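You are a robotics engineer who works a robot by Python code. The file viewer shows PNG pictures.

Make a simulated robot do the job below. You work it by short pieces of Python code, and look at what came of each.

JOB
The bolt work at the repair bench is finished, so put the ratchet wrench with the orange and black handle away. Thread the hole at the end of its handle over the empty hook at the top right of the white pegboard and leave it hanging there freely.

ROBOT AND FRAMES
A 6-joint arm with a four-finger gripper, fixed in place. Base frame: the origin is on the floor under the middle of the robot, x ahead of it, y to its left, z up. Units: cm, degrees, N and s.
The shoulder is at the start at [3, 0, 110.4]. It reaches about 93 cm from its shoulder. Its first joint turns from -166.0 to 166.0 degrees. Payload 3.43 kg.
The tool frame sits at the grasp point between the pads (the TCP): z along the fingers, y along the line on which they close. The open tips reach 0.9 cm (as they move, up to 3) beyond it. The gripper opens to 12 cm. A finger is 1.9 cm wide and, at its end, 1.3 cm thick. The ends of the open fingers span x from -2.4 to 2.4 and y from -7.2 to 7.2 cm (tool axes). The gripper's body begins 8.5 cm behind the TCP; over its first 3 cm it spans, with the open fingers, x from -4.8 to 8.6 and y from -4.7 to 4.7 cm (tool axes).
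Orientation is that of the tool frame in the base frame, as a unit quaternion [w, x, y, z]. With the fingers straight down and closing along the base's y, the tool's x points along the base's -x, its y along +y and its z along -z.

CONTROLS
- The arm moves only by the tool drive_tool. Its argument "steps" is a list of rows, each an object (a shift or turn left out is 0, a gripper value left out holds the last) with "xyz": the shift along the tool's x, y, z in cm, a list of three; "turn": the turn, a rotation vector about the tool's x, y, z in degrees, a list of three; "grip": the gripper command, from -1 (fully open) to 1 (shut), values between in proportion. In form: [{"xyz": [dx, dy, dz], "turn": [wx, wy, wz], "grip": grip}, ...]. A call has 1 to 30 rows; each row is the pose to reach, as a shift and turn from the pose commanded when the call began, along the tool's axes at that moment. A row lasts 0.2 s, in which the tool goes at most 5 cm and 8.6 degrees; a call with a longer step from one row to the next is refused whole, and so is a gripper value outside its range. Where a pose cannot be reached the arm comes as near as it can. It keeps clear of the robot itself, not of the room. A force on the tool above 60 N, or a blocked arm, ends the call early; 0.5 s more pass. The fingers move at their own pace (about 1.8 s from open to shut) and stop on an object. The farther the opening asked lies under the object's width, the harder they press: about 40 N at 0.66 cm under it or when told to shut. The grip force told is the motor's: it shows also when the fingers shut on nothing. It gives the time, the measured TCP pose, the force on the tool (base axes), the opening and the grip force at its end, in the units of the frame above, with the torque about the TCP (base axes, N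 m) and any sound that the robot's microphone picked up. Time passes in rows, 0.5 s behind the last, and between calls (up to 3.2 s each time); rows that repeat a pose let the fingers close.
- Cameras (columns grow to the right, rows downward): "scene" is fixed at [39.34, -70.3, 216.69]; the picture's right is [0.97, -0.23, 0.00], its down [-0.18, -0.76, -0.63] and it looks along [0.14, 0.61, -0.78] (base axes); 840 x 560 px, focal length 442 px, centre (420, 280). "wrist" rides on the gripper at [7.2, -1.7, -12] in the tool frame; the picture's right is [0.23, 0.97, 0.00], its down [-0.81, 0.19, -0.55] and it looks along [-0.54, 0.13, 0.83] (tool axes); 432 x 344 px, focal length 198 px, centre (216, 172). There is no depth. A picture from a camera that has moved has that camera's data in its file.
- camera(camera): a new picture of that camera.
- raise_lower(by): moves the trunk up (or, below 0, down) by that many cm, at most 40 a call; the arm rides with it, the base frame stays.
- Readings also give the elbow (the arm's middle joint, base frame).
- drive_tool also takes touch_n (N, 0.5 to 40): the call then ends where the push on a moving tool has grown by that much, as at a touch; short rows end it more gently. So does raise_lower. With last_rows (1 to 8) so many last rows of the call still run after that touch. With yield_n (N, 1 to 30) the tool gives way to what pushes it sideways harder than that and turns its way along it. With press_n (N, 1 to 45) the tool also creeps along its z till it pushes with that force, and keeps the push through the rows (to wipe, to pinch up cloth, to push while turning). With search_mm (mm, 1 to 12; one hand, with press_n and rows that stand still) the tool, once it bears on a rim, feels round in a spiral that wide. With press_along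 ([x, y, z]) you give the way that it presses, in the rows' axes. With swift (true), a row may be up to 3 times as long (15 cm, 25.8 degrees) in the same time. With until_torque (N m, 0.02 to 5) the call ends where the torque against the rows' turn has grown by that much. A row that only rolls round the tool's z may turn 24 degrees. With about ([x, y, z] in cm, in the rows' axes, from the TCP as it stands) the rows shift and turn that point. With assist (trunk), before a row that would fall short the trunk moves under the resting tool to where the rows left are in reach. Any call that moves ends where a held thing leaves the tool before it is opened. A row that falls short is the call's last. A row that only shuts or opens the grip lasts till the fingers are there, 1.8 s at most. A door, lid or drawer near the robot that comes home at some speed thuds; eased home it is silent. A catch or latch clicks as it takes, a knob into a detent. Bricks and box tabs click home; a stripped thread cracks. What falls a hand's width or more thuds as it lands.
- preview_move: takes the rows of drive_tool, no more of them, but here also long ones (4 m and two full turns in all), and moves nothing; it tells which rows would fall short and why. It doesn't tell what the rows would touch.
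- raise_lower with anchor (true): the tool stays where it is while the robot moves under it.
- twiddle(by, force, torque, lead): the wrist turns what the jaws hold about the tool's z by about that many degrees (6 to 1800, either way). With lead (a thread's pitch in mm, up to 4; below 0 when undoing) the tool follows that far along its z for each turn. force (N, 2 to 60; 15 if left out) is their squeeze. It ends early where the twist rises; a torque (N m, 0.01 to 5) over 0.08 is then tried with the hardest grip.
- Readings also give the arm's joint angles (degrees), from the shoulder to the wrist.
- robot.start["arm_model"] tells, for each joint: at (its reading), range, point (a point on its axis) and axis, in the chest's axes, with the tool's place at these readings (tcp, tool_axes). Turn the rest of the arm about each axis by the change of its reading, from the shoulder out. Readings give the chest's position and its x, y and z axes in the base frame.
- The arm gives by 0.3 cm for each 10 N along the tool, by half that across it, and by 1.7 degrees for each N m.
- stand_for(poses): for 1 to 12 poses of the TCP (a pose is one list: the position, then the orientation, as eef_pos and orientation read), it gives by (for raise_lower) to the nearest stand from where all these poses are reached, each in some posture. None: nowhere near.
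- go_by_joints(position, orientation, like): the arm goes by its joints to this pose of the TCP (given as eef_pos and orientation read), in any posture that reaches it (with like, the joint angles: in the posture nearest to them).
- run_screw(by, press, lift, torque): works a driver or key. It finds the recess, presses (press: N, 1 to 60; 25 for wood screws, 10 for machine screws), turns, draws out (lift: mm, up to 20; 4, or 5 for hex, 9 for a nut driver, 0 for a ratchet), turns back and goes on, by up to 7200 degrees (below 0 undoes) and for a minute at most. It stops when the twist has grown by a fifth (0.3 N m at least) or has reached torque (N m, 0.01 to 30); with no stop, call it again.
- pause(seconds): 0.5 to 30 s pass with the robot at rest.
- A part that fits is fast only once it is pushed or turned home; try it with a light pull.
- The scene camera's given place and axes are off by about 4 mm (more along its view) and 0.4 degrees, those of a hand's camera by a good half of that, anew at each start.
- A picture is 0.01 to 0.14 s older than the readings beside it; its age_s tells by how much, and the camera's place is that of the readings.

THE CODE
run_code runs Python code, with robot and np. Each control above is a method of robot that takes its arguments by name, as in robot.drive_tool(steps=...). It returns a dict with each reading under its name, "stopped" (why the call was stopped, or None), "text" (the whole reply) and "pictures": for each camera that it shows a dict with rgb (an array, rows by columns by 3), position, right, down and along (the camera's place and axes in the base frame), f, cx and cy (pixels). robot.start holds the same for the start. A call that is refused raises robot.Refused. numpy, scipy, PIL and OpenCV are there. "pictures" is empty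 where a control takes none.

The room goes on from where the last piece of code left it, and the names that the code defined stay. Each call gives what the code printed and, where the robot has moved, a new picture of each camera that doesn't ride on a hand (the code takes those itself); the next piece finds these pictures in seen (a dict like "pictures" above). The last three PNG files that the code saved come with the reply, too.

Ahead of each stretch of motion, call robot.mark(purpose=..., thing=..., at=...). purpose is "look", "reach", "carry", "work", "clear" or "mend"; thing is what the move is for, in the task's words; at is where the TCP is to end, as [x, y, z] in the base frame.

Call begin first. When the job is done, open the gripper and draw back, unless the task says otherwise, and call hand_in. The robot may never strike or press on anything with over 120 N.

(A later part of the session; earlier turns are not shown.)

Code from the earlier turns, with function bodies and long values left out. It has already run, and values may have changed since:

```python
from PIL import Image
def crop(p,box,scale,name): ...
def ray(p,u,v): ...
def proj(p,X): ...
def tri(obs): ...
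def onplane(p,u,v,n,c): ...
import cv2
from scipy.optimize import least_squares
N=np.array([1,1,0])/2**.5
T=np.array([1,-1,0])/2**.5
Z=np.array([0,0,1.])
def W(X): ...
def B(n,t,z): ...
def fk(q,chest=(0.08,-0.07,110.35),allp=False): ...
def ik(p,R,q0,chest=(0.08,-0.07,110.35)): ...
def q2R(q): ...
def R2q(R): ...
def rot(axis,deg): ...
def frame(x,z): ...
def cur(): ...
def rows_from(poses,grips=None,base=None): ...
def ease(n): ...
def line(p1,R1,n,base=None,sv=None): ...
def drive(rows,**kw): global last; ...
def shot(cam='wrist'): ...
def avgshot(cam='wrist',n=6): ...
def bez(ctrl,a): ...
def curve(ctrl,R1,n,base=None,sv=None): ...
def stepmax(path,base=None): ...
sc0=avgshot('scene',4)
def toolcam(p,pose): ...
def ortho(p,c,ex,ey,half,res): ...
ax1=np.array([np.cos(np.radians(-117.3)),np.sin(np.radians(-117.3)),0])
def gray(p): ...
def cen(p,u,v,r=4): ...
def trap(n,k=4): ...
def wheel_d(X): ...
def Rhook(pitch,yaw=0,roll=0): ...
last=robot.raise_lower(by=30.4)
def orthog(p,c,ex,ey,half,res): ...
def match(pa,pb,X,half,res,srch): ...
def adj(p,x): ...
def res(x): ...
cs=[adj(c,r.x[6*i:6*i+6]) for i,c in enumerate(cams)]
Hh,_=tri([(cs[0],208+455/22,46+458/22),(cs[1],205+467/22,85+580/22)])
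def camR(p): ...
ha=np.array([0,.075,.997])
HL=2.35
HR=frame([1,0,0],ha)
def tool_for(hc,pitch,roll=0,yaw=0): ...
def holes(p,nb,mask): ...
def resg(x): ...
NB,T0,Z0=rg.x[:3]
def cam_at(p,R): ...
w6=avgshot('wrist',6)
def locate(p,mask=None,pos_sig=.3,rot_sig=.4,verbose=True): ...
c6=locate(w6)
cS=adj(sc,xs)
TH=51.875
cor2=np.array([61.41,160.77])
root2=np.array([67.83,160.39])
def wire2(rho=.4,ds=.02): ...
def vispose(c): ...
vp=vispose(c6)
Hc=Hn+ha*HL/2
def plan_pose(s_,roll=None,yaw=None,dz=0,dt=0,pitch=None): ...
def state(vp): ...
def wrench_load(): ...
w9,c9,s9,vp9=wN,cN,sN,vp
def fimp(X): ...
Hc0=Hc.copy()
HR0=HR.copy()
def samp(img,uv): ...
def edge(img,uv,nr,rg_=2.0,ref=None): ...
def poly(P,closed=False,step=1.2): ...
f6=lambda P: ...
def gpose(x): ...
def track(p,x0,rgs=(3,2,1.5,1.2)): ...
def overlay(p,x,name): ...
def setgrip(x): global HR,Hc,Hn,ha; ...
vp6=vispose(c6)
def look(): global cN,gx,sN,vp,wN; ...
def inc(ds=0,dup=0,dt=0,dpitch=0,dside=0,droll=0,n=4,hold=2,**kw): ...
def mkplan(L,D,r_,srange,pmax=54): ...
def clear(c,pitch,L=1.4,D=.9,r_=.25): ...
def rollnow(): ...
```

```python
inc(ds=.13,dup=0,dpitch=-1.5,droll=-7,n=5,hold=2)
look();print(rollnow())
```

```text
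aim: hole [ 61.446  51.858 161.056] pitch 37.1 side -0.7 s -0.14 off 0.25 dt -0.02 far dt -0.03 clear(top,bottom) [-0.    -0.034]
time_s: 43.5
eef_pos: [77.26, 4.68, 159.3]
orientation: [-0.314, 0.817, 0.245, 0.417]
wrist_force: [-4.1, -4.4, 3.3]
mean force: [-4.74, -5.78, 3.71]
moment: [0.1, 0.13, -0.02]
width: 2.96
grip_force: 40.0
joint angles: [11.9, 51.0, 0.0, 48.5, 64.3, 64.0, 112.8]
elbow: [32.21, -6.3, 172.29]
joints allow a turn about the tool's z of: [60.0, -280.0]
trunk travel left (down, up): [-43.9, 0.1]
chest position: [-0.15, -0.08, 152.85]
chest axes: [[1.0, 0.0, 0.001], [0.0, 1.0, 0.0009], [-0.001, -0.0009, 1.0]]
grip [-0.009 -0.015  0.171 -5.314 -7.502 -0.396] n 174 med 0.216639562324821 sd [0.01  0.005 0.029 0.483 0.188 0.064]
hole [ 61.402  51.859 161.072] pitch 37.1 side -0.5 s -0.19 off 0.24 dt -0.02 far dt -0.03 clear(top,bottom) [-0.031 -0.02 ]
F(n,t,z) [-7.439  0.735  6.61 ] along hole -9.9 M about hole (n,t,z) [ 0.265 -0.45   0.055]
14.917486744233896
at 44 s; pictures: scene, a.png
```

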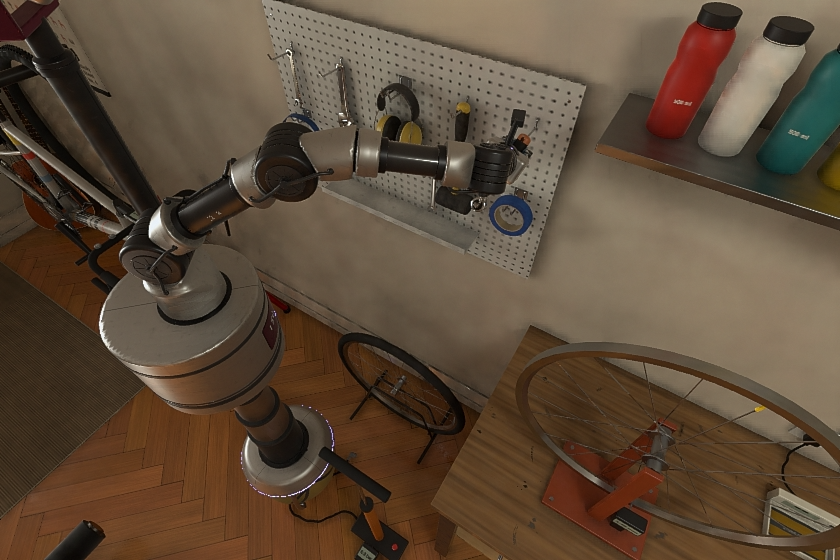

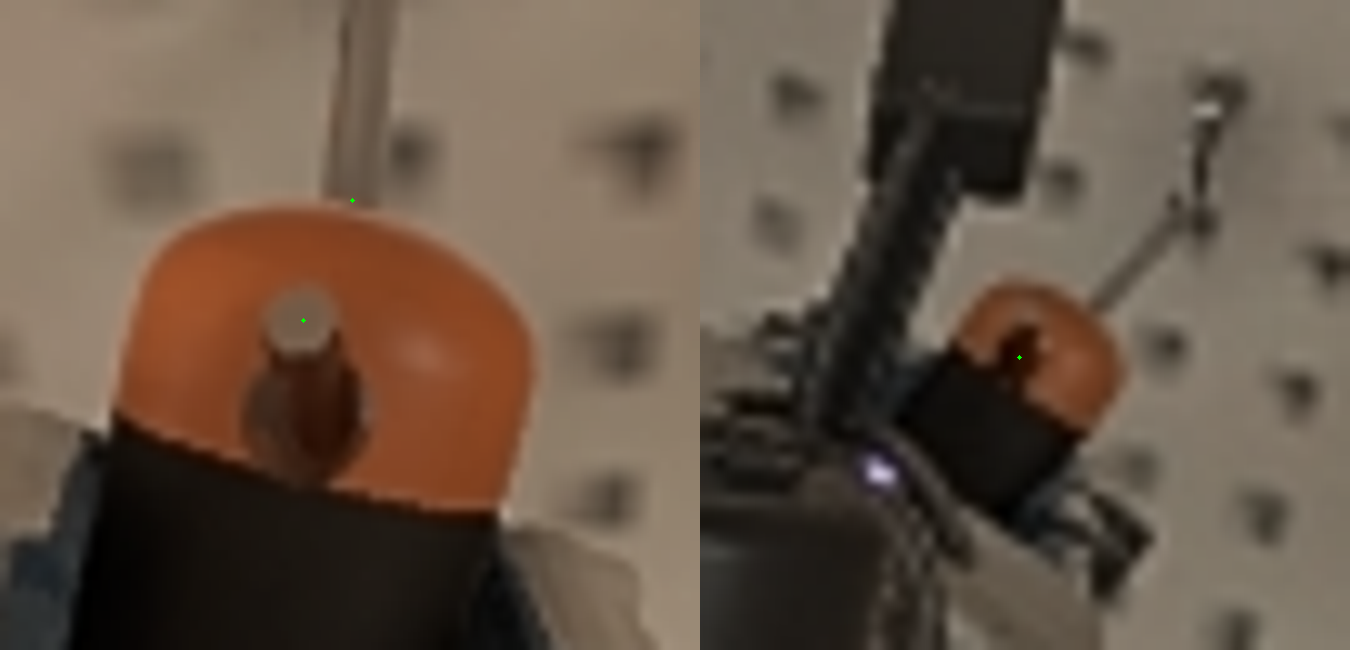

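```python
inc(ds=.11,dup=0,dpitch=-2.2,dside=-.3,droll=-7,n=5,hold=2)
look();print(rollnow())
```

```text
aim: hole [ 61.49   51.858 161.005] pitch 35.0 side -1.0 s -0.07 off 0.24 dt -0.02 far dt -0.04 clear(top,bottom) [-0.014 -0.023]
time_s: 45.0
eef_pos: [77.61, 4.48, 159.05]
orientation: [-0.3, 0.795, 0.297, 0.434]
wrist_force: [-4.0, -5.9, 5.0]
mean force: [-4.84, -5.23, 5.75]
moment: [-0.03, 0.32, -0.03]
width: 2.96
grip_force: 39.6
joint angles: [12.4, 53.5, 0.0, 44.5, 64.7, 66.3, 106.8]
elbow: [32.89, -6.2, 170.95]
joints allow a turn about the tool's z of: [60.0, -270.0]
trunk travel left (down, up): [-43.9, 0.1]
chest position: [-0.06, -0.1, 152.74]
chest axes: [[1.0, 0.0, 0.0012], [0.0, 1.0, 0.0008], [-0.0012, -0.0008, 1.0]]
grip [-0.008 -0.013  0.173 -5.518 -7.485 -0.399] n 170 med 0.21361800623728505 sd [0.01  0.005 0.029 0.472 0.195 0.073]
hole [ 61.457  51.876 161.038] pitch 35.5 side -0.6 s -0.12 off 0.25 dt 0.00 far dt -0.01 clear(top,bottom) [-0.022 -0.029]
F(n,t,z) [-7.121  0.276  8.65 ] along hole -10.8 M about hole (n,t,z) [ 0.266 -0.748 -0.005]
8.125336769846207
at 45 s; pictures: scene, a.png
```

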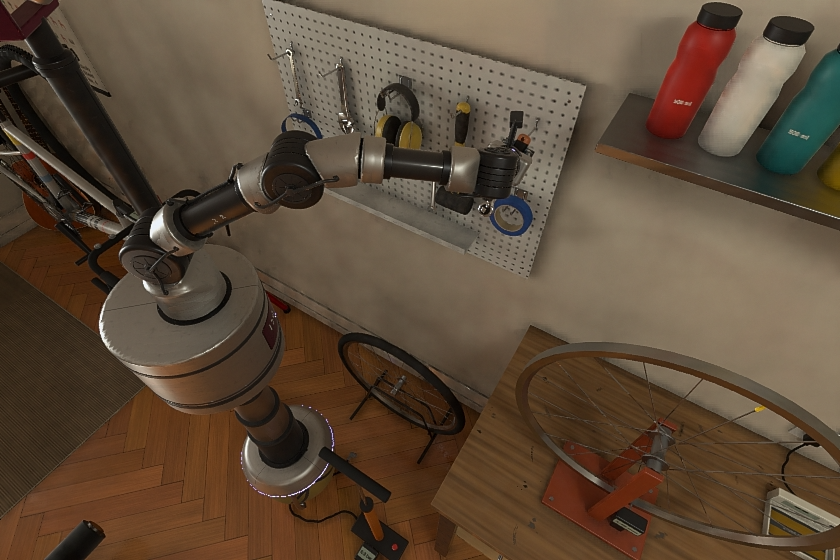

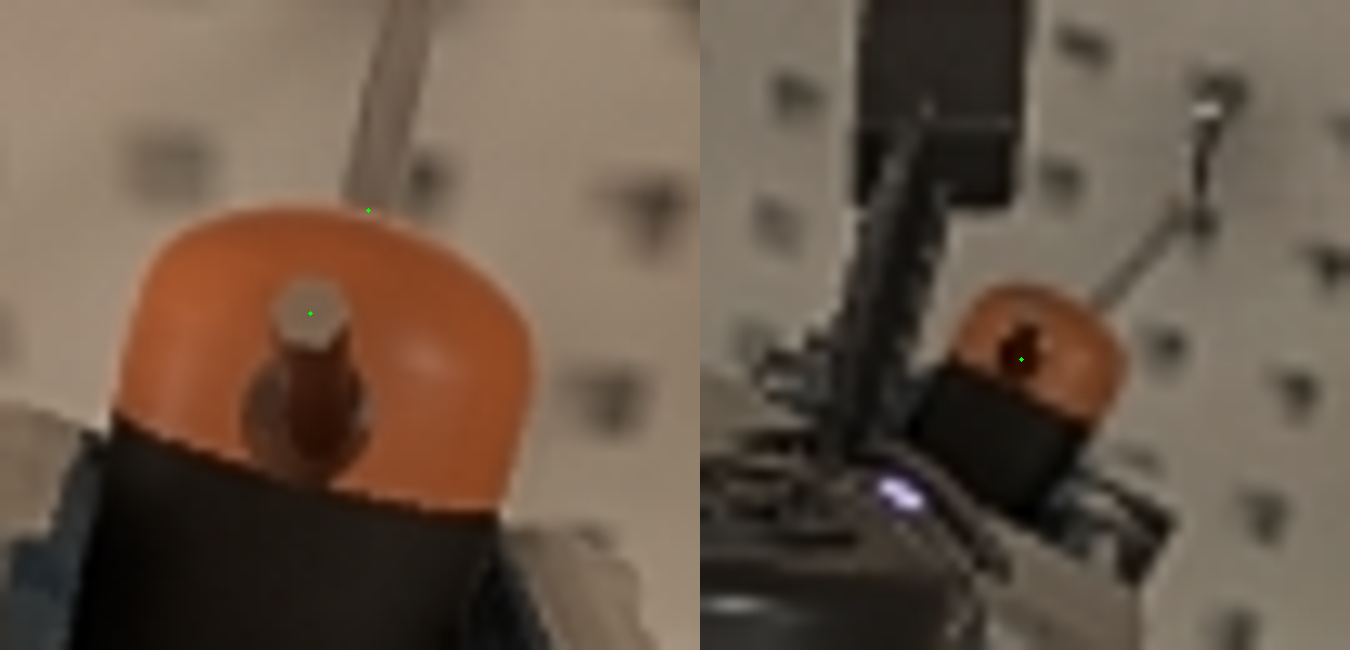

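```python
inc(ds=.2,dup=.03,dpitch=-.5,dside=0,droll=-8,n=5,hold=2)
look();print(rollnow())
```

```text
aim: hole [ 61.637  51.874 160.946] pitch 35.0 side -0.7 s 0.09 off 0.27 dt -0.00 far dt -0.01 clear(top,bottom) [-0.044 -0.058]
time_s: 46.5
eef_pos: [77.96, 4.12, 158.92]
orientation: [-0.278, 0.77, 0.358, 0.448]
wrist_force: [-8.2, -5.1, 5.5]
mean force: [-8.01, -5.97, 5.0]
moment: [0.21, 0.14, -0.01]
width: 2.96
grip_force: 40.0
joint angles: [12.8, 57.4, 0.0, 37.2, 63.5, 69.7, 102.0]
elbow: [34.0, -7.13, 168.54]
joints allow a turn about the tool's z of: [70.0, -270.0]
trunk travel left (down, up): [-43.9, 0.1]
chest position: [-0.33, 0.0, 152.7]
chest axes: [[1.0, 0.0, 0.0016], [0.0, 1.0, 0.0009], [-0.0016, -0.0009, 1.0]]
grip [-0.002 -0.016  0.164 -5.41  -7.414 -0.451] n 171 med 0.20686785379485023 sd [0.01  0.005 0.028 0.484 0.184 0.071]
hole [ 61.469  51.866 161.054] pitch 34.4 side -0.9 s -0.11 off 0.27 dt -0.01 far dt -0.03 clear(top,bottom) [-0.019 -0.052]
F(n,t,z) [-9.885 -1.442  7.9  ] along hole -12.6 M about hole (n,t,z) [ 0.271 -0.481 -0.089]
0.11464761151367008
at 47 s; pictures: scene, a.png
```

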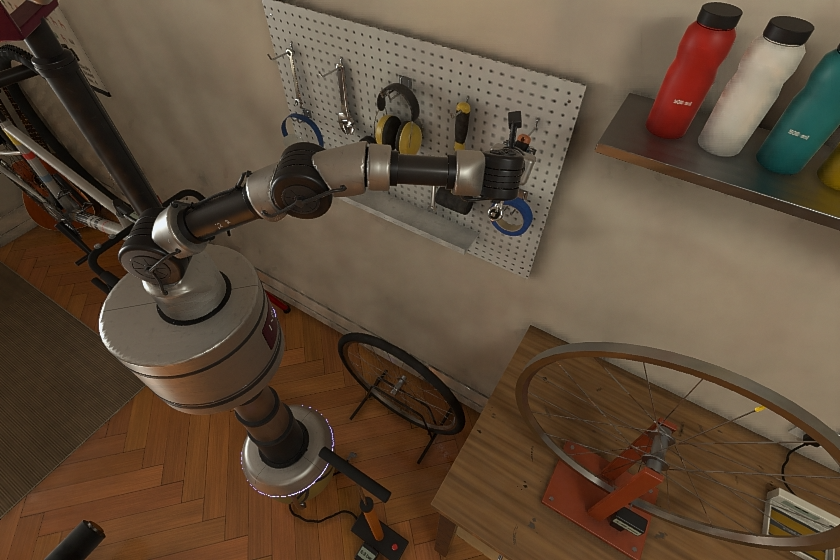

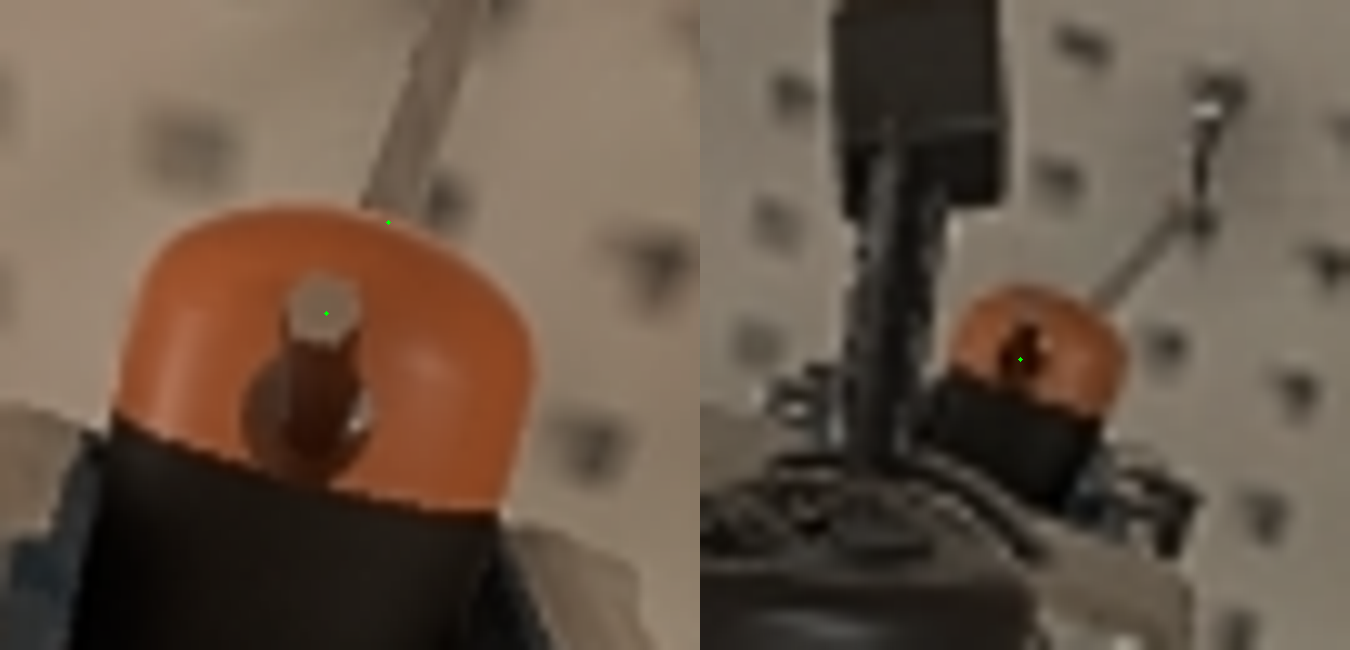

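```python
inc(ds=.1,dup=0,dpitch=-2.5,dside=.5,droll=12,n=7,hold=2)
look();print(rollnow())
```

```text
aim: hole [ 61.552  51.864 160.997] pitch 31.9 side -0.2 s -0.00 off 0.27 dt -0.01 far dt -0.01 clear(top,bottom) [-0.006 -0.052]
time_s: 48.4
eef_pos: [77.54, 4.78, 158.82]
orientation: [-0.319, 0.785, 0.271, 0.456]
wrist_force: [-7.9, -7.3, 4.3]
mean force: [-7.2, -7.57, 4.2]
moment: [0.03, -0.27, 0.1]
width: 2.96
grip_force: 39.9
joint angles: [12.5, 51.9, 0.0, 50.7, 70.9, 63.6, 102.6]
elbow: [32.1, -6.44, 171.62]
joints allow a turn about the tool's z of: [70.0, -270.0]
trunk travel left (down, up): [-43.9, 0.1]
chest position: [-0.32, -0.04, 152.7]
chest axes: [[1.0, 0.0, 0.0016], [0.0, 1.0, 0.0012], [-0.0016, -0.0012, 1.0]]
grip [-0.006 -0.009  0.166 -6.006 -7.32  -0.406] n 166 med 0.2022576824237063 sd [0.01  0.004 0.029 0.445 0.193 0.065]
hole [ 61.505  51.866 161.005] pitch 31.9 side 0.3 s -0.04 off 0.25 dt -0.01 far dt -0.00 clear(top,bottom) [-0.046 -0.034]
F(n,t,z) [-10.444   0.262   7.1  ] along hole -12.6 M about hole (n,t,z) [-0.088 -0.295  0.153]
11.112839615320032
at 48 s; pictures: scene, a.png
```

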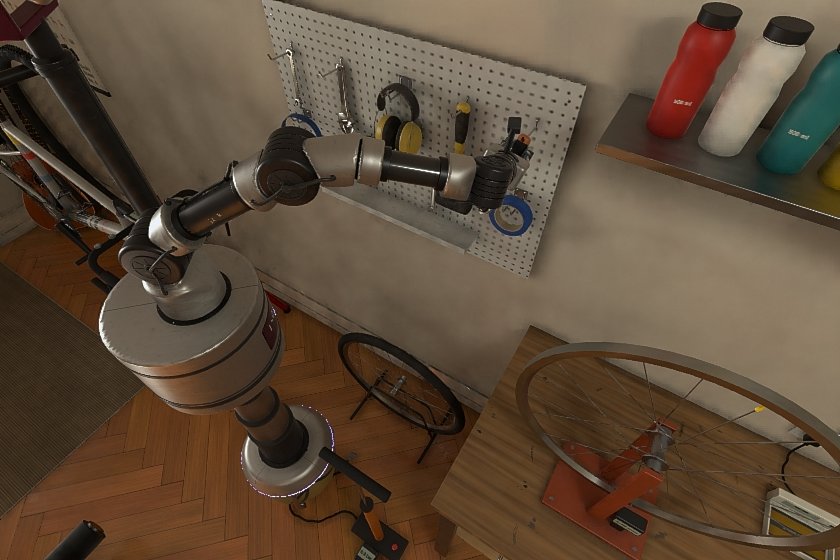

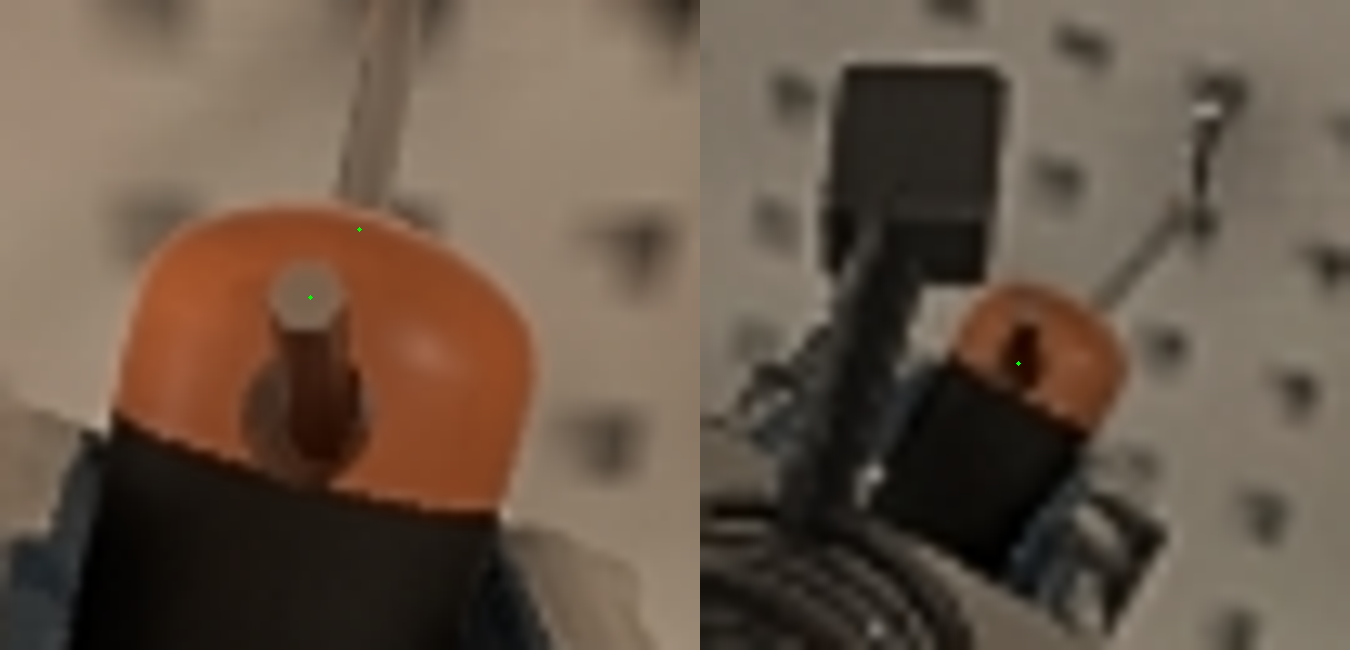

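```python
inc(ds=.12,dup=0,dpitch=-5,droll=10,n=7,hold=2)
look();print(rollnow())
```

```text
aim: hole [ 61.607  51.867 160.941] pitch 26.9 side 0.7 s 0.10 off 0.24 dt -0.01 far dt 0.01 clear(top,bottom) [-0.055 -0.027]
time_s: 50.3
eef_pos: [77.45, 5.74, 158.47]
orientation: [-0.367, 0.776, 0.184, 0.479]
wrist_force: [-4.8, -4.4, 2.8]
mean force: [-4.87, -4.56, 1.91]
moment: [0.19, -0.35, -0.03]
width: 2.96
grip_force: 40.2
joint angles: [12.0, 49.1, 0.0, 61.6, 83.3, 59.6, 99.1]
elbow: [31.37, -6.09, 173.31]
joints allow a turn about the tool's z of: [70.0, -270.0]
trunk travel left (down, up): [-43.9, 0.1]
chest position: [-0.1, -0.04, 152.79]
chest axes: [[1.0, 0.0, 0.0009], [0.0, 1.0, 0.0009], [-0.0009, -0.0009, 1.0]]
grip [-0.008  0.002  0.089 -5.147 -5.297 -0.014] n 174 med 0.21227703659441538 sd [0.01  0.006 0.026 0.545 0.172 0.06 ]
hole [ 61.846  51.861 160.836] pitch 24.2 side 0.9 s 0.37 off 0.24 dt -0.01 far dt 0.00 clear(top,bottom) [ 0.013 -0.024]
F(n,t,z) [-6.668 -0.219  4.81 ] along hole -8.1 M about hole (n,t,z) [0.039 0.067 0.037]
21.897703990228795
at 50 s; pictures: scene, a.png
```

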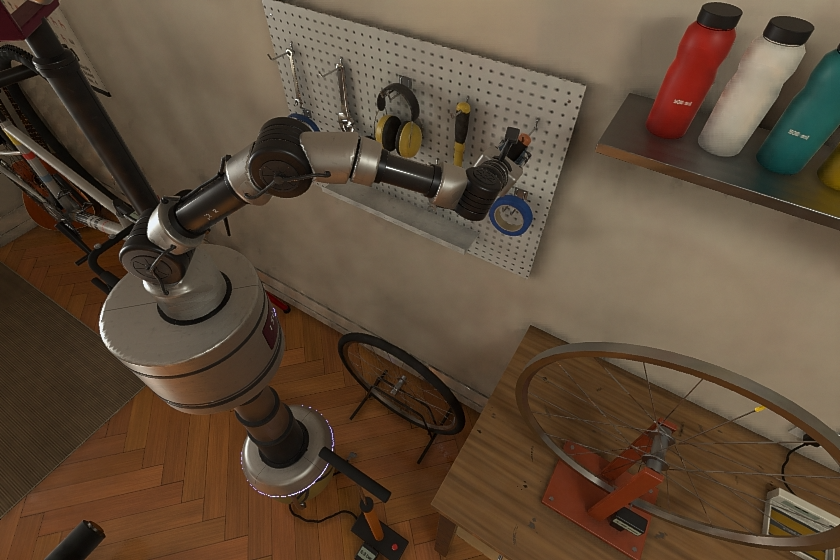

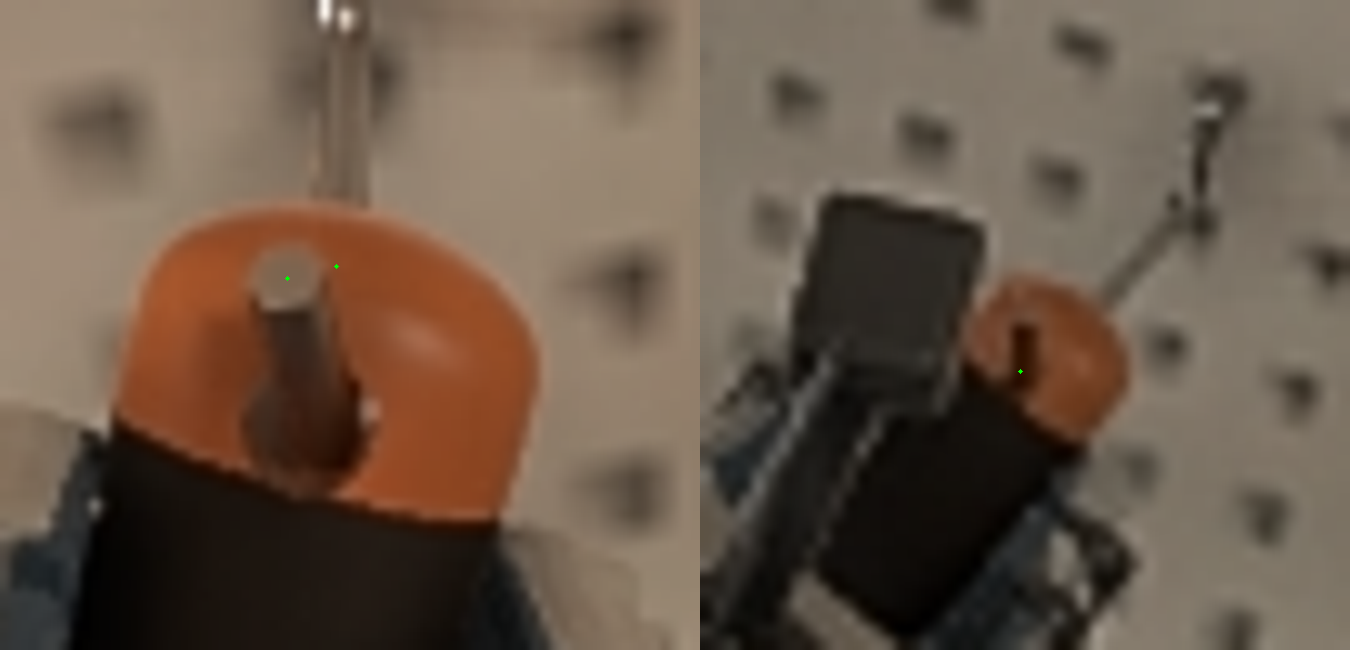

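```python
crop(w6,(235,90,300,150),16,'a.png')
crop(sc0,(480,180,540,240),16,'b.png')
crop(wN,(0,0,432,344),3,'c.png')
print('wrench end',onplane(cs[0],180+125/7,40+1133/7,Z,88.0),Hh,np.linalg.norm((onplane(cs[0],180+125/7,40+1133/7,Z,88.0)-Hh)[:2]))
print('scene length',np.linalg.norm((onplane(cS,430+384/8,410+150/8,Z,88.0)-onplane(cS,430+297/8,410+678/8,Z,88.4))[:2]))
```

```text
wrench end [ 66.132 -28.005  88.   ] [ 57.929 -44.502  88.496] 18.4239053660751
scene length 18.590004078308045
at 50 s; pictures: a.png, b.png, c.png
```

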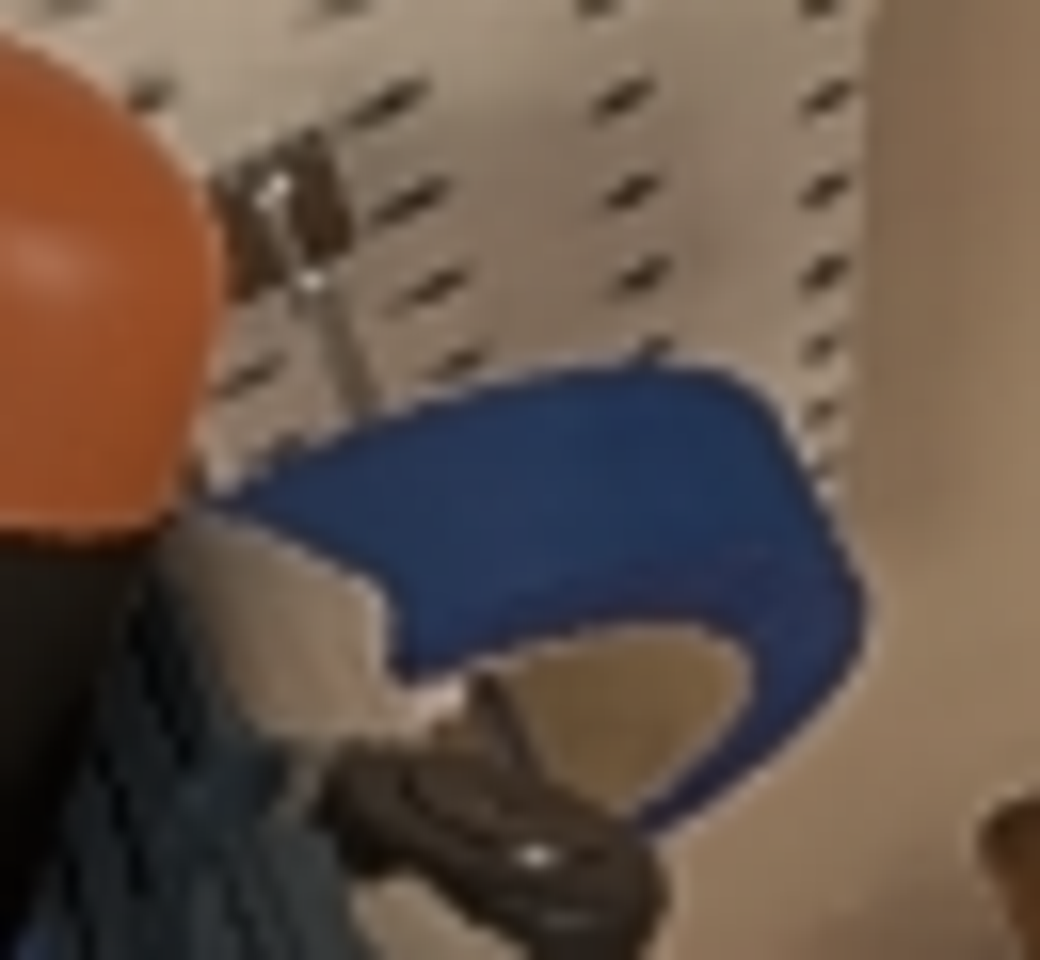

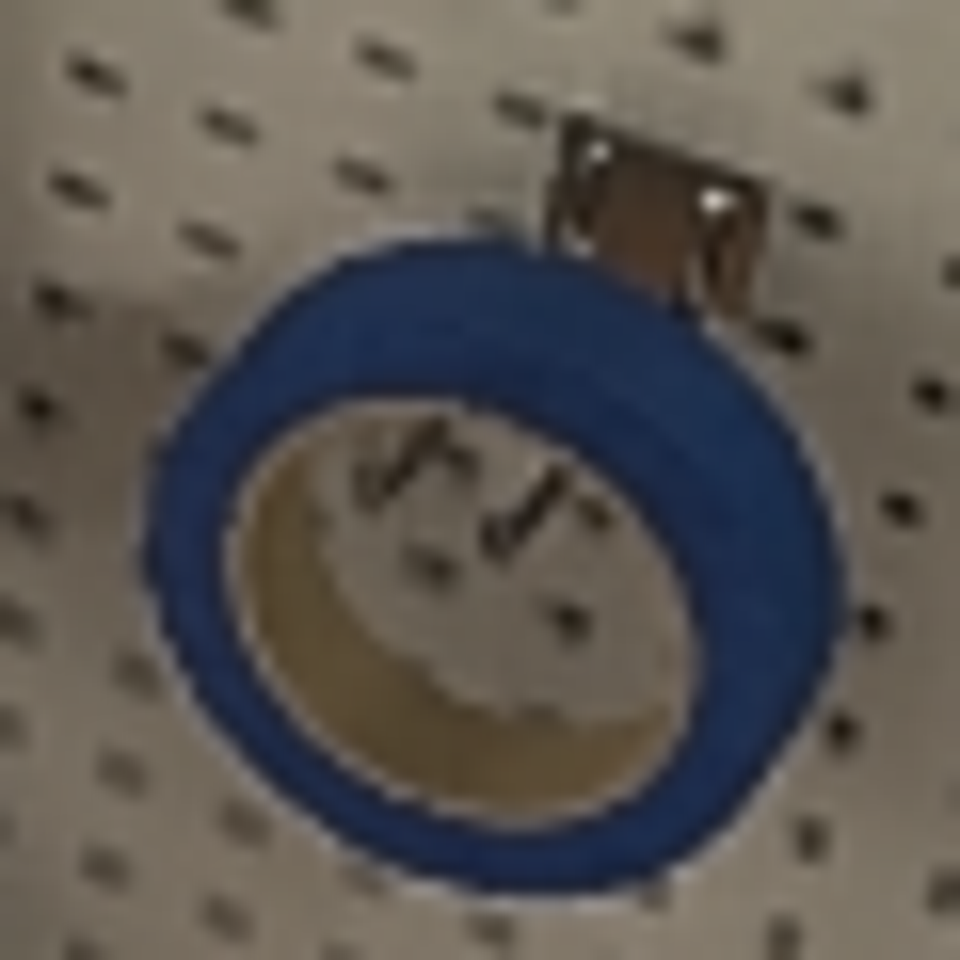

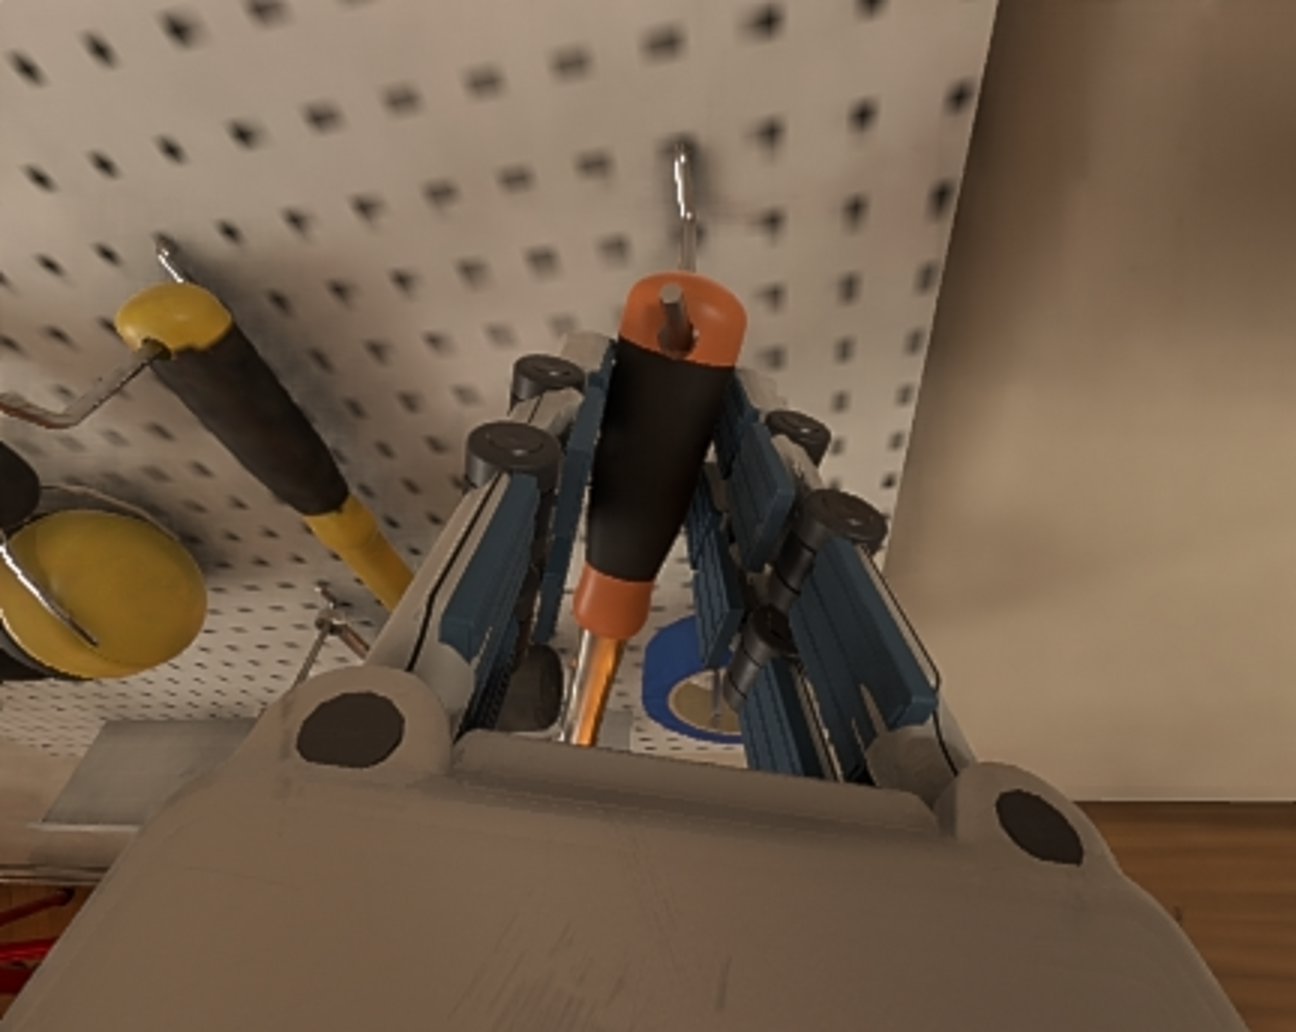

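```python
inner=[(225,560),(260,445),(400,396),(540,432),(660,540),(705,670),(660,785),(520,832),(380,790),(270,680)]
inner6=[(480,668),(620,622),(720,635),(753,690),(700,760)]
def rr(x):
    out=[np.linalg.norm(W(onplane(cS,480+u/16,180+v/16,N,x[0]))[1:]-x[1:3])-x[3] for u,v in inner]
    out+=[np.linalg.norm(W(onplane(c6,235+u/16,90+v/16,N,x[0]))[1:]-x[1:3])-x[3] for u,v in inner6]
    return out
r=least_squares(rr,[62,52,136,3.8]);print(r.x,r.fun)
Ro=[np.linalg.norm(W(onplane(cS,480+u/16,180+v/16,N,r.x[0]))[1:]-r.x[1:3]) for u,v in [(140,560),(230,745),(540,898)]];print(Ro,'top',r.x[2]+np.mean(Ro))
def shank_z(n): return np.interp(n,[cor2[0],root2[0]],[cor2[1],root2[1]])
F=np.array(last['mean force'])-[0,0,-2.9]
cmd=(vp[0]-F*.04,vp[1]);state(cmd)
hc=W(cmd[0]+cmd[1]@Hc)
ns=[62.17,62.2,62.28,62.4,62.6,62.9,63.3];pts_=[21.5,18.5,15.5,13,11,9.5,8.5];rolls=[21,19.5,18,16,14,12,10]
path=[tool_for(B(n_,TH,max(shank_z(n_),0)-.02),p_,r_) for n_,p_,r_ in zip(ns,pts_,rolls)]
for x in path: state(x)
fin=tool_for(B(65.3,TH,shank_z(65.3)-.2),1,0)
print(ik(*fin,last['joint angles'],last['chest position']),robot.preview_move(steps=rows_from(path+[fin],base=cmd))['text'])
```

```text
[ 62.594  51.881 136.923   4.319] [-0.081  0.024 -0.002  0.038 -0.039 -0.086 -0.044  0.055  0.085 -0.109
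  0.045  0.223 -0.208 -0.108  0.206]
[np.float64(5.8392518834360025), np.float64(5.867614826481788), np.float64(5.754757503827393)] top 142.743685257404
hole [ 62.112  51.87  160.643] pitch 24.2 side 0.9 s 0.69 off 0.17 dt -0.00 far dt 0.01 clear(top,bottom) [-0.163  0.042]
hole [ 62.17   51.875 160.705] pitch 21.5 side 0.0 s 0.73 off 0.22 dt -0.00 far dt -0.00 clear(top,bottom) [-0.06  -0.005]
hole [ 62.2    51.875 160.703] pitch 18.5 side -0.0 s 0.77 off 0.19 dt -0.00 far dt -0.00 clear(top,bottom) [-0.018  0.027]
hole [ 62.28   51.875 160.699] pitch 15.5 side -0.0 s 0.86 off 0.16 dt -0.00 far dt -0.00 clear(top,bottom) [0.023 0.063]
hole [ 62.4    51.875 160.691] pitch 13.0 side 0.0 s 0.98 off 0.15 dt -0.00 far dt -0.00 clear(top,bottom) [0.057 0.097]
hole [ 62.6    51.875 160.68 ] pitch 11.0 side -0.0 s 1.19 off 0.14 dt 0.00 far dt 0.00 clear(top,bottom) [0.083 0.123]
hole [ 62.9    51.875 160.662] pitch 9.5 side 0.0 s 1.49 off 0.14 dt 0.00 far dt 0.00 clear(top,bottom) [0.103 0.143]
hole [ 63.3    51.875 160.638] pitch 8.5 side 0.0 s 1.89 off 0.15 dt -0.00 far dt -0.00 clear(top,bottom) [0.116 0.156]
(array([ 10.588,  66.49 ,   0.   ,  45.034, 103.928,  68.658,  64.818]), np.float64(4.115554586192374e-14)) every row is in reach
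at 50 s; pictures: scene
```

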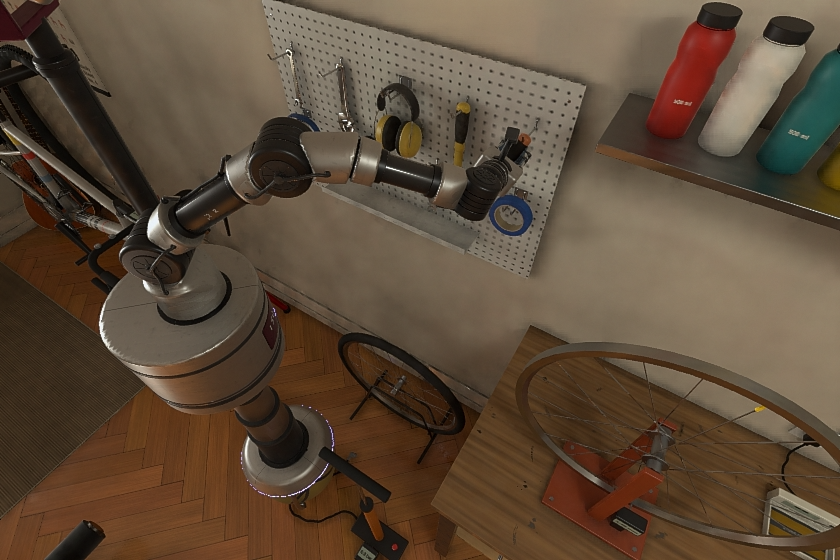

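```python
w10,c10=wN,cN
def circ(n_,t_,z_,R_,a): a=np.radians(np.asarray(a,float));return n_*N+(t_+R_*np.sin(a))[:,None]*T+(z_+R_*np.cos(a))[:,None]*Z
def drawtape(x):
    nf,nb,t_,z_,Ri,Ro=x;ims=[]
    for p,c,box in ((sc0,cS,(480,185,540,245)),(w6,c6,(238,92,298,152)),(w10,c10,(202,195,262,255)),(w9,c9,tuple(np.r_[proj(c9,B(64,52,138)).astype(int)-30,proj(c9,B(64,52,138)).astype(int)+30]))):
        im=np.array(Image.fromarray(np.clip(p['rgb']*1.4,0,255).astype(np.uint8)).crop(box).resize((600,600),Image.BICUBIC))
        for n_,R_,col in ((nf,Ri,(0,255,0)),(nf,Ro,(0,255,0)),(nb,Ro,(255,0,0)),(nb,Ri,(255,0,0))):
            for k,u in enumerate((proj(c,circ(n_,t_,z_,R_,np.arange(0,360,10)))-box[:2])*10): cv2.circle(im,(int(u[0]),int(u[1])),3 if k%9==0 else 1,col,-1)
        ims.append(im)
    Image.fromarray(np.vstack([np.hstack(ims[:2]),np.hstack(ims[2:])])).save('a.png')
drawtape([62.9,65.4,51.88,136.6,4.3,5.85])
```

```text
at 50 s; pictures: a.png
```

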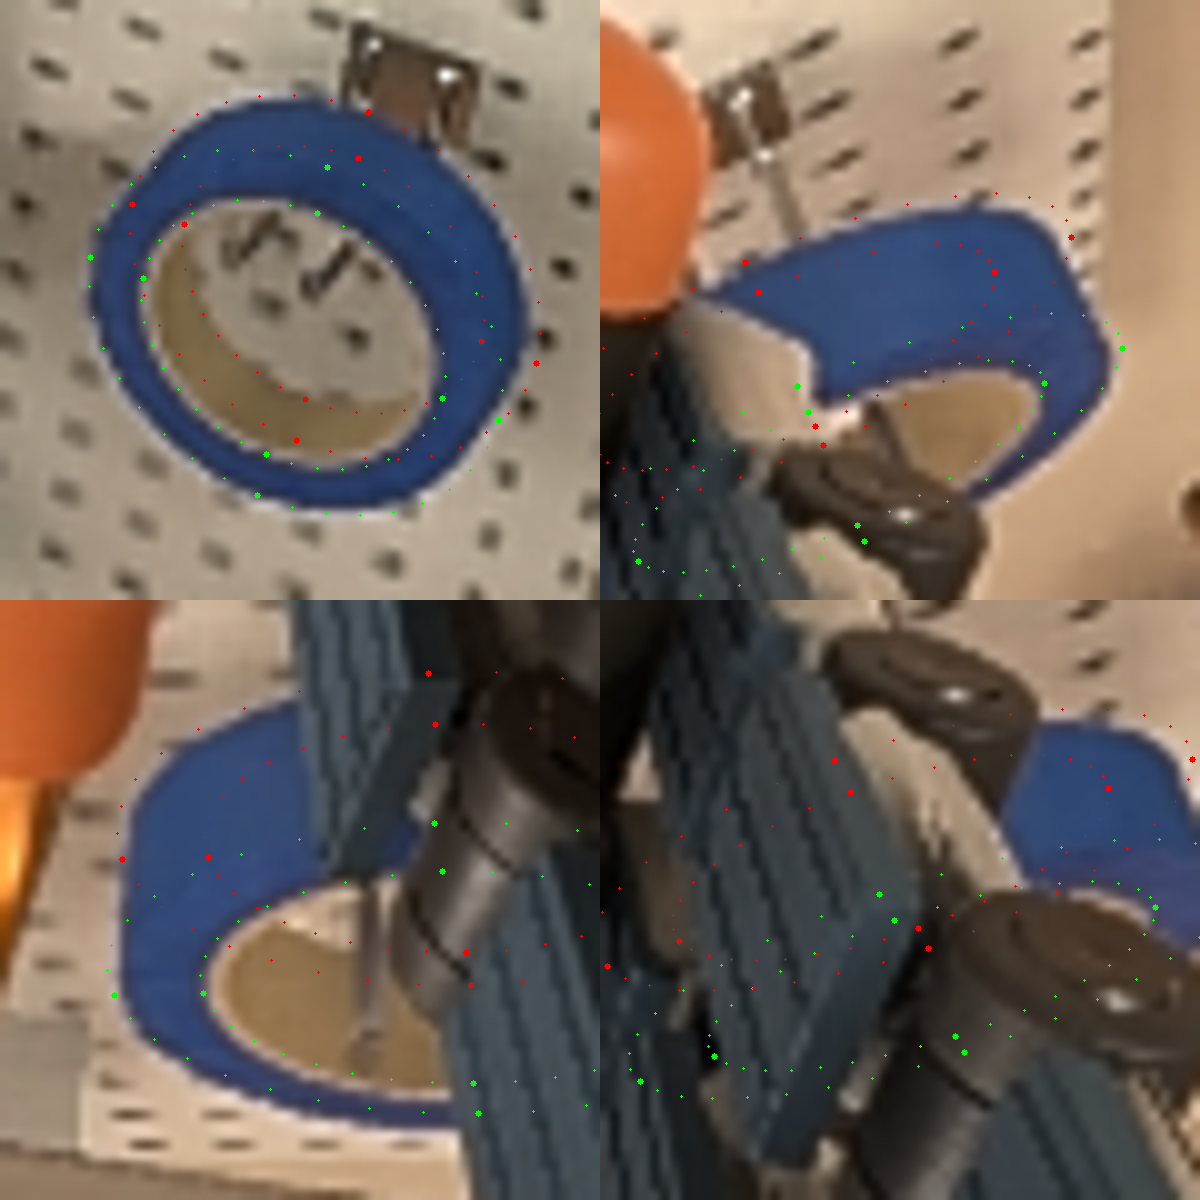

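```python
b9=proj(c9,B(64,52,138)).astype(int)-30
V=[(sc0,cS,np.array([480,185]),np.array([0,0])),(w6,c6,np.array([238,92]),np.array([600,0])),(w10,c10,np.array([202,195]),np.array([0,600])),(w9,c9,b9,np.array([600,600]))]
# (view, circle: 0 front inner,1 front outer,2 back outer, angle range)
arcs=[(0,0,0,350),(0,1,140,290),(0,2,-50,100),(1,0,10,120),(1,1,105,135),(1,2,0,80),(2,0,-170,-30),(2,1,-175,-95),(2,2,-80,-32),(3,2,35,80),(3,0,45,85)]
def tape_pts(x,k,a):
    nf,nb,t_,z_,Ri,Ro,tp,ty=x
    c=B((nf+nb)/2,t_,z_);P=circ((nf,nf,nb)[k],t_,z_,(Ri,Ro,Ro)[k],a)
    return (P-c)@(rot(T,tp)@rot(Z,ty)).T+c
xt=np.array([62.9,65.3,51.8,136.6,4.25,5.7,0,0.])
for it in range(3):
    E=[]
    for v,k,a0,a1 in arcs:
        a=np.arange(a0,a1,4.);uv=proj(V[v][1],tape_pts(xt,k,a));tg=proj(V[v][1],tape_pts(xt,k,a+.5))-uv;tg/=np.linalg.norm(tg,axis=1)[:,None];nr=np.c_[tg[:,1],-tg[:,0]]
        t,g=edge(V[v][0]['rgb'],uv,nr,1.6);ok=g>15;E.append((v,k,a[ok],(uv+t[:,None]*nr)[ok],nr[ok]))
    r=least_squares(lambda x:np.concatenate([((proj(V[v][1],tape_pts(x,k,a))-e)*nr).sum(1)/.25 for v,k,a,e,nr in E]),xt,loss='cauchy');xt=r.x
print(xt,np.median(abs(r.fun))*.25,np.sqrt(np.diag(np.linalg.inv(r.jac.T@r.jac))))
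print('top front',W(tape_pts(xt,1,[0])),'top back',W(tape_pts(xt,2,[0])))
# head in the wrench frame, from the scene pictures in the hand and the wrist picture on the bench
def in_frame(c,o,R): return toolcam(c,(o,R))
fa=in_frame(cS,vp6[0]+vp6[1]@Hc0,vp6[1]@HR0)
H9=gpose(np.array([0.003,-0.007,0.134,-5.433,-6.472,-0.241]));fb=in_frame(cS,vp9[0]+vp9[1]@H9[0],vp9[1]@H9[1])
fc=in_frame(cs[0],Hh-Z*HL/2,frame(ax1,-Z))
print('disc',tri([(fa,425+278/16,155+340/16),(fb,425+481/16,155+396/16),(fc,180+126/7,40+1075/7)]))
print('stud',tri([(fa,425+245/16,155+312/16),(fb,425+456/16,155+370/16),(fc,180+113/7,40+1120/7)]))
for z in (-.6,-.9,-1.2):print(z,onplane(fc,180+135/7,40+1134/7,Z,z),onplane(fc,180+52/7,40+1065/7,Z,z),onplane(fc,180+204/7,40+1085/7,Z,z))
```

```text
[ 62.584  65.093  51.826 136.831   4.148   5.572  -2.801  -0.199] 0.09969809221900572 [0.013 0.022 0.008 0.021 0.01  0.012 0.159 0.127]
top front [[ 62.857  51.821 142.457]] top back [[ 65.363  51.83  142.335]]
disc (array([-17.069,  -0.075,  -0.513]), [array([0.148, 0.047]), array([0.161, 0.1  ]), array([-0.543,  0.21 ])])
stud (array([-17.021,  -0.031,  -1.999]), [array([ 0.196, -0.001]), array([0.027, 0.095]), array([-0.404,  0.161])])
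-0.6 [-18.448   0.488  -0.6  ] [-17.181  -1.553  -0.6  ] [-16.651   1.621  -0.6  ]
-0.9 [-18.176   0.494  -0.9  ] [-16.926  -1.52   -0.9  ] [-16.403   1.612  -0.9  ]
-1.2 [-17.905   0.499  -1.2  ] [-16.672  -1.487  -1.2  ] [-16.155   1.602  -1.2  ]
at 50 s; pictures: none, as the robot has not moved
```

```python
def head_clear(pose,verbose=False):
    p,R=pose;a=np.radians(np.arange(0,360,10))
    P=np.vstack([np.c_[-17.05+1.62*np.cos(a),1.62*np.sin(a),0*a+z] for z in (-.55,0,.5,1.05)])
    S=np.array([[-17.05+x,y,z] for x in(-.48,.48) for y in(-.48,0,.48) for z in(-2,-1.5,-1)])
    out=[]
    for Q in (P,S):
        X=p+(Hc+Q@HR.T)@R.T;c=B((xt[0]+xt[1])/2,xt[2],xt[3]);L=W((X-c)@(rot(T,xt[6])@rot(Z,xt[7])))
        d1=np.abs(L[:,0])-(xt[1]-xt[0])/2;d2=np.hypot(L[:,1],L[:,2])-xt[5]
        out.append((np.hypot(d1.clip(0),d2.clip(0))+np.minimum(np.maximum(d1,d2),0)).min())
    tipsn=max(W(p+R@[x,y,2.85])[0] for x in(-2.4,2.4) for y in(-2.8,2.8))
    return np.array(out+[W(p+(Hc+P@HR.T)@R.T)[:,0].max(),NB-tipsn])
ns=[62.17,62.2,62.28,62.4,62.6,62.9,63.3,63.75,64.2,64.65,65.1,65.5,65.9,66.2,66.35]
pts_=[21.5,18.5,15.5,13,11,9.3,8,7,6,5.2,4.5,4,3.5,3.2,3]
path=[tool_for(B(n_,TH,shank_z(n_)-.02),p_,21,-np.interp(n_,[62.6,66],[0,3])) for n_,p_ in zip(ns,pts_)]
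print(np.array([head_clear(x) for x in path]).min(0));state(path[-1])
robot.mark(purpose='work',thing='slide the ratchet wrench along the hook',at=[float(x) for x in path[-1][0]])
drive(rows_from(path+[path[-1]]*2,base=cmd),touch_n=14)
look();print(rollnow(),head_clear(vp))
crop(wN,(0,0,432,344),3,'b.png');crop(sN,(460,110,560,240),8,'c.png')
```

```text
[ 2.695  3.724 57.907  1.04 ]
hole [ 66.35   51.875 160.458] pitch 3.0 side 3.0 s 4.95 off -0.05 dt -0.00 far dt 0.06 clear(top,bottom) [0.175 0.215]
time_s: 53.9
eef_pos: [81.43, 9.63, 156.94]
orientation: [-0.423, 0.659, 0.162, 0.6]
wrist_force: [0.6, -2.4, 3.9]
mean force: [0.8, -2.52, 4.88]
moment: [0.04, -0.08, -0.04]
width: 2.96
grip_force: 39.3
joint angles: [8.1, 59.8, 0.0, 58.8, 111.5, 63.8, 76.4]
elbow: [35.03, -4.54, 167.37]
joints allow a turn about the tool's z of: [90.0, -240.0]
trunk travel left (down, up): [-43.9, 0.1]
chest position: [-0.09, -0.13, 152.73]
chest axes: [[1.0, 0.0, 0.0003], [0.0, 1.0, 0.0006], [-0.0003, -0.0006, 1.0]]
grip [ 0.043 -0.002 -0.044 -4.131 -4.441  0.02 ] n 161 med 0.19117702090336677 sd [0.01  0.006 0.028 0.493 0.176 0.067]
hole [ 66.271  51.848 160.394] pitch 2.4 side 2.3 s 4.87 off -0.17 dt -0.03 far dt 0.02 clear(top,bottom) [0.1   0.276]
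F(n,t,z) [-1.216  2.348  7.78 ] along hole -1.4 M about hole (n,t,z) [ 0.072 -0.023  0.015]
21.386999511496857 [ 2.764  3.738 66.995  1.046]
at 54 s; pictures: scene, a.png, b.png, c.png
```

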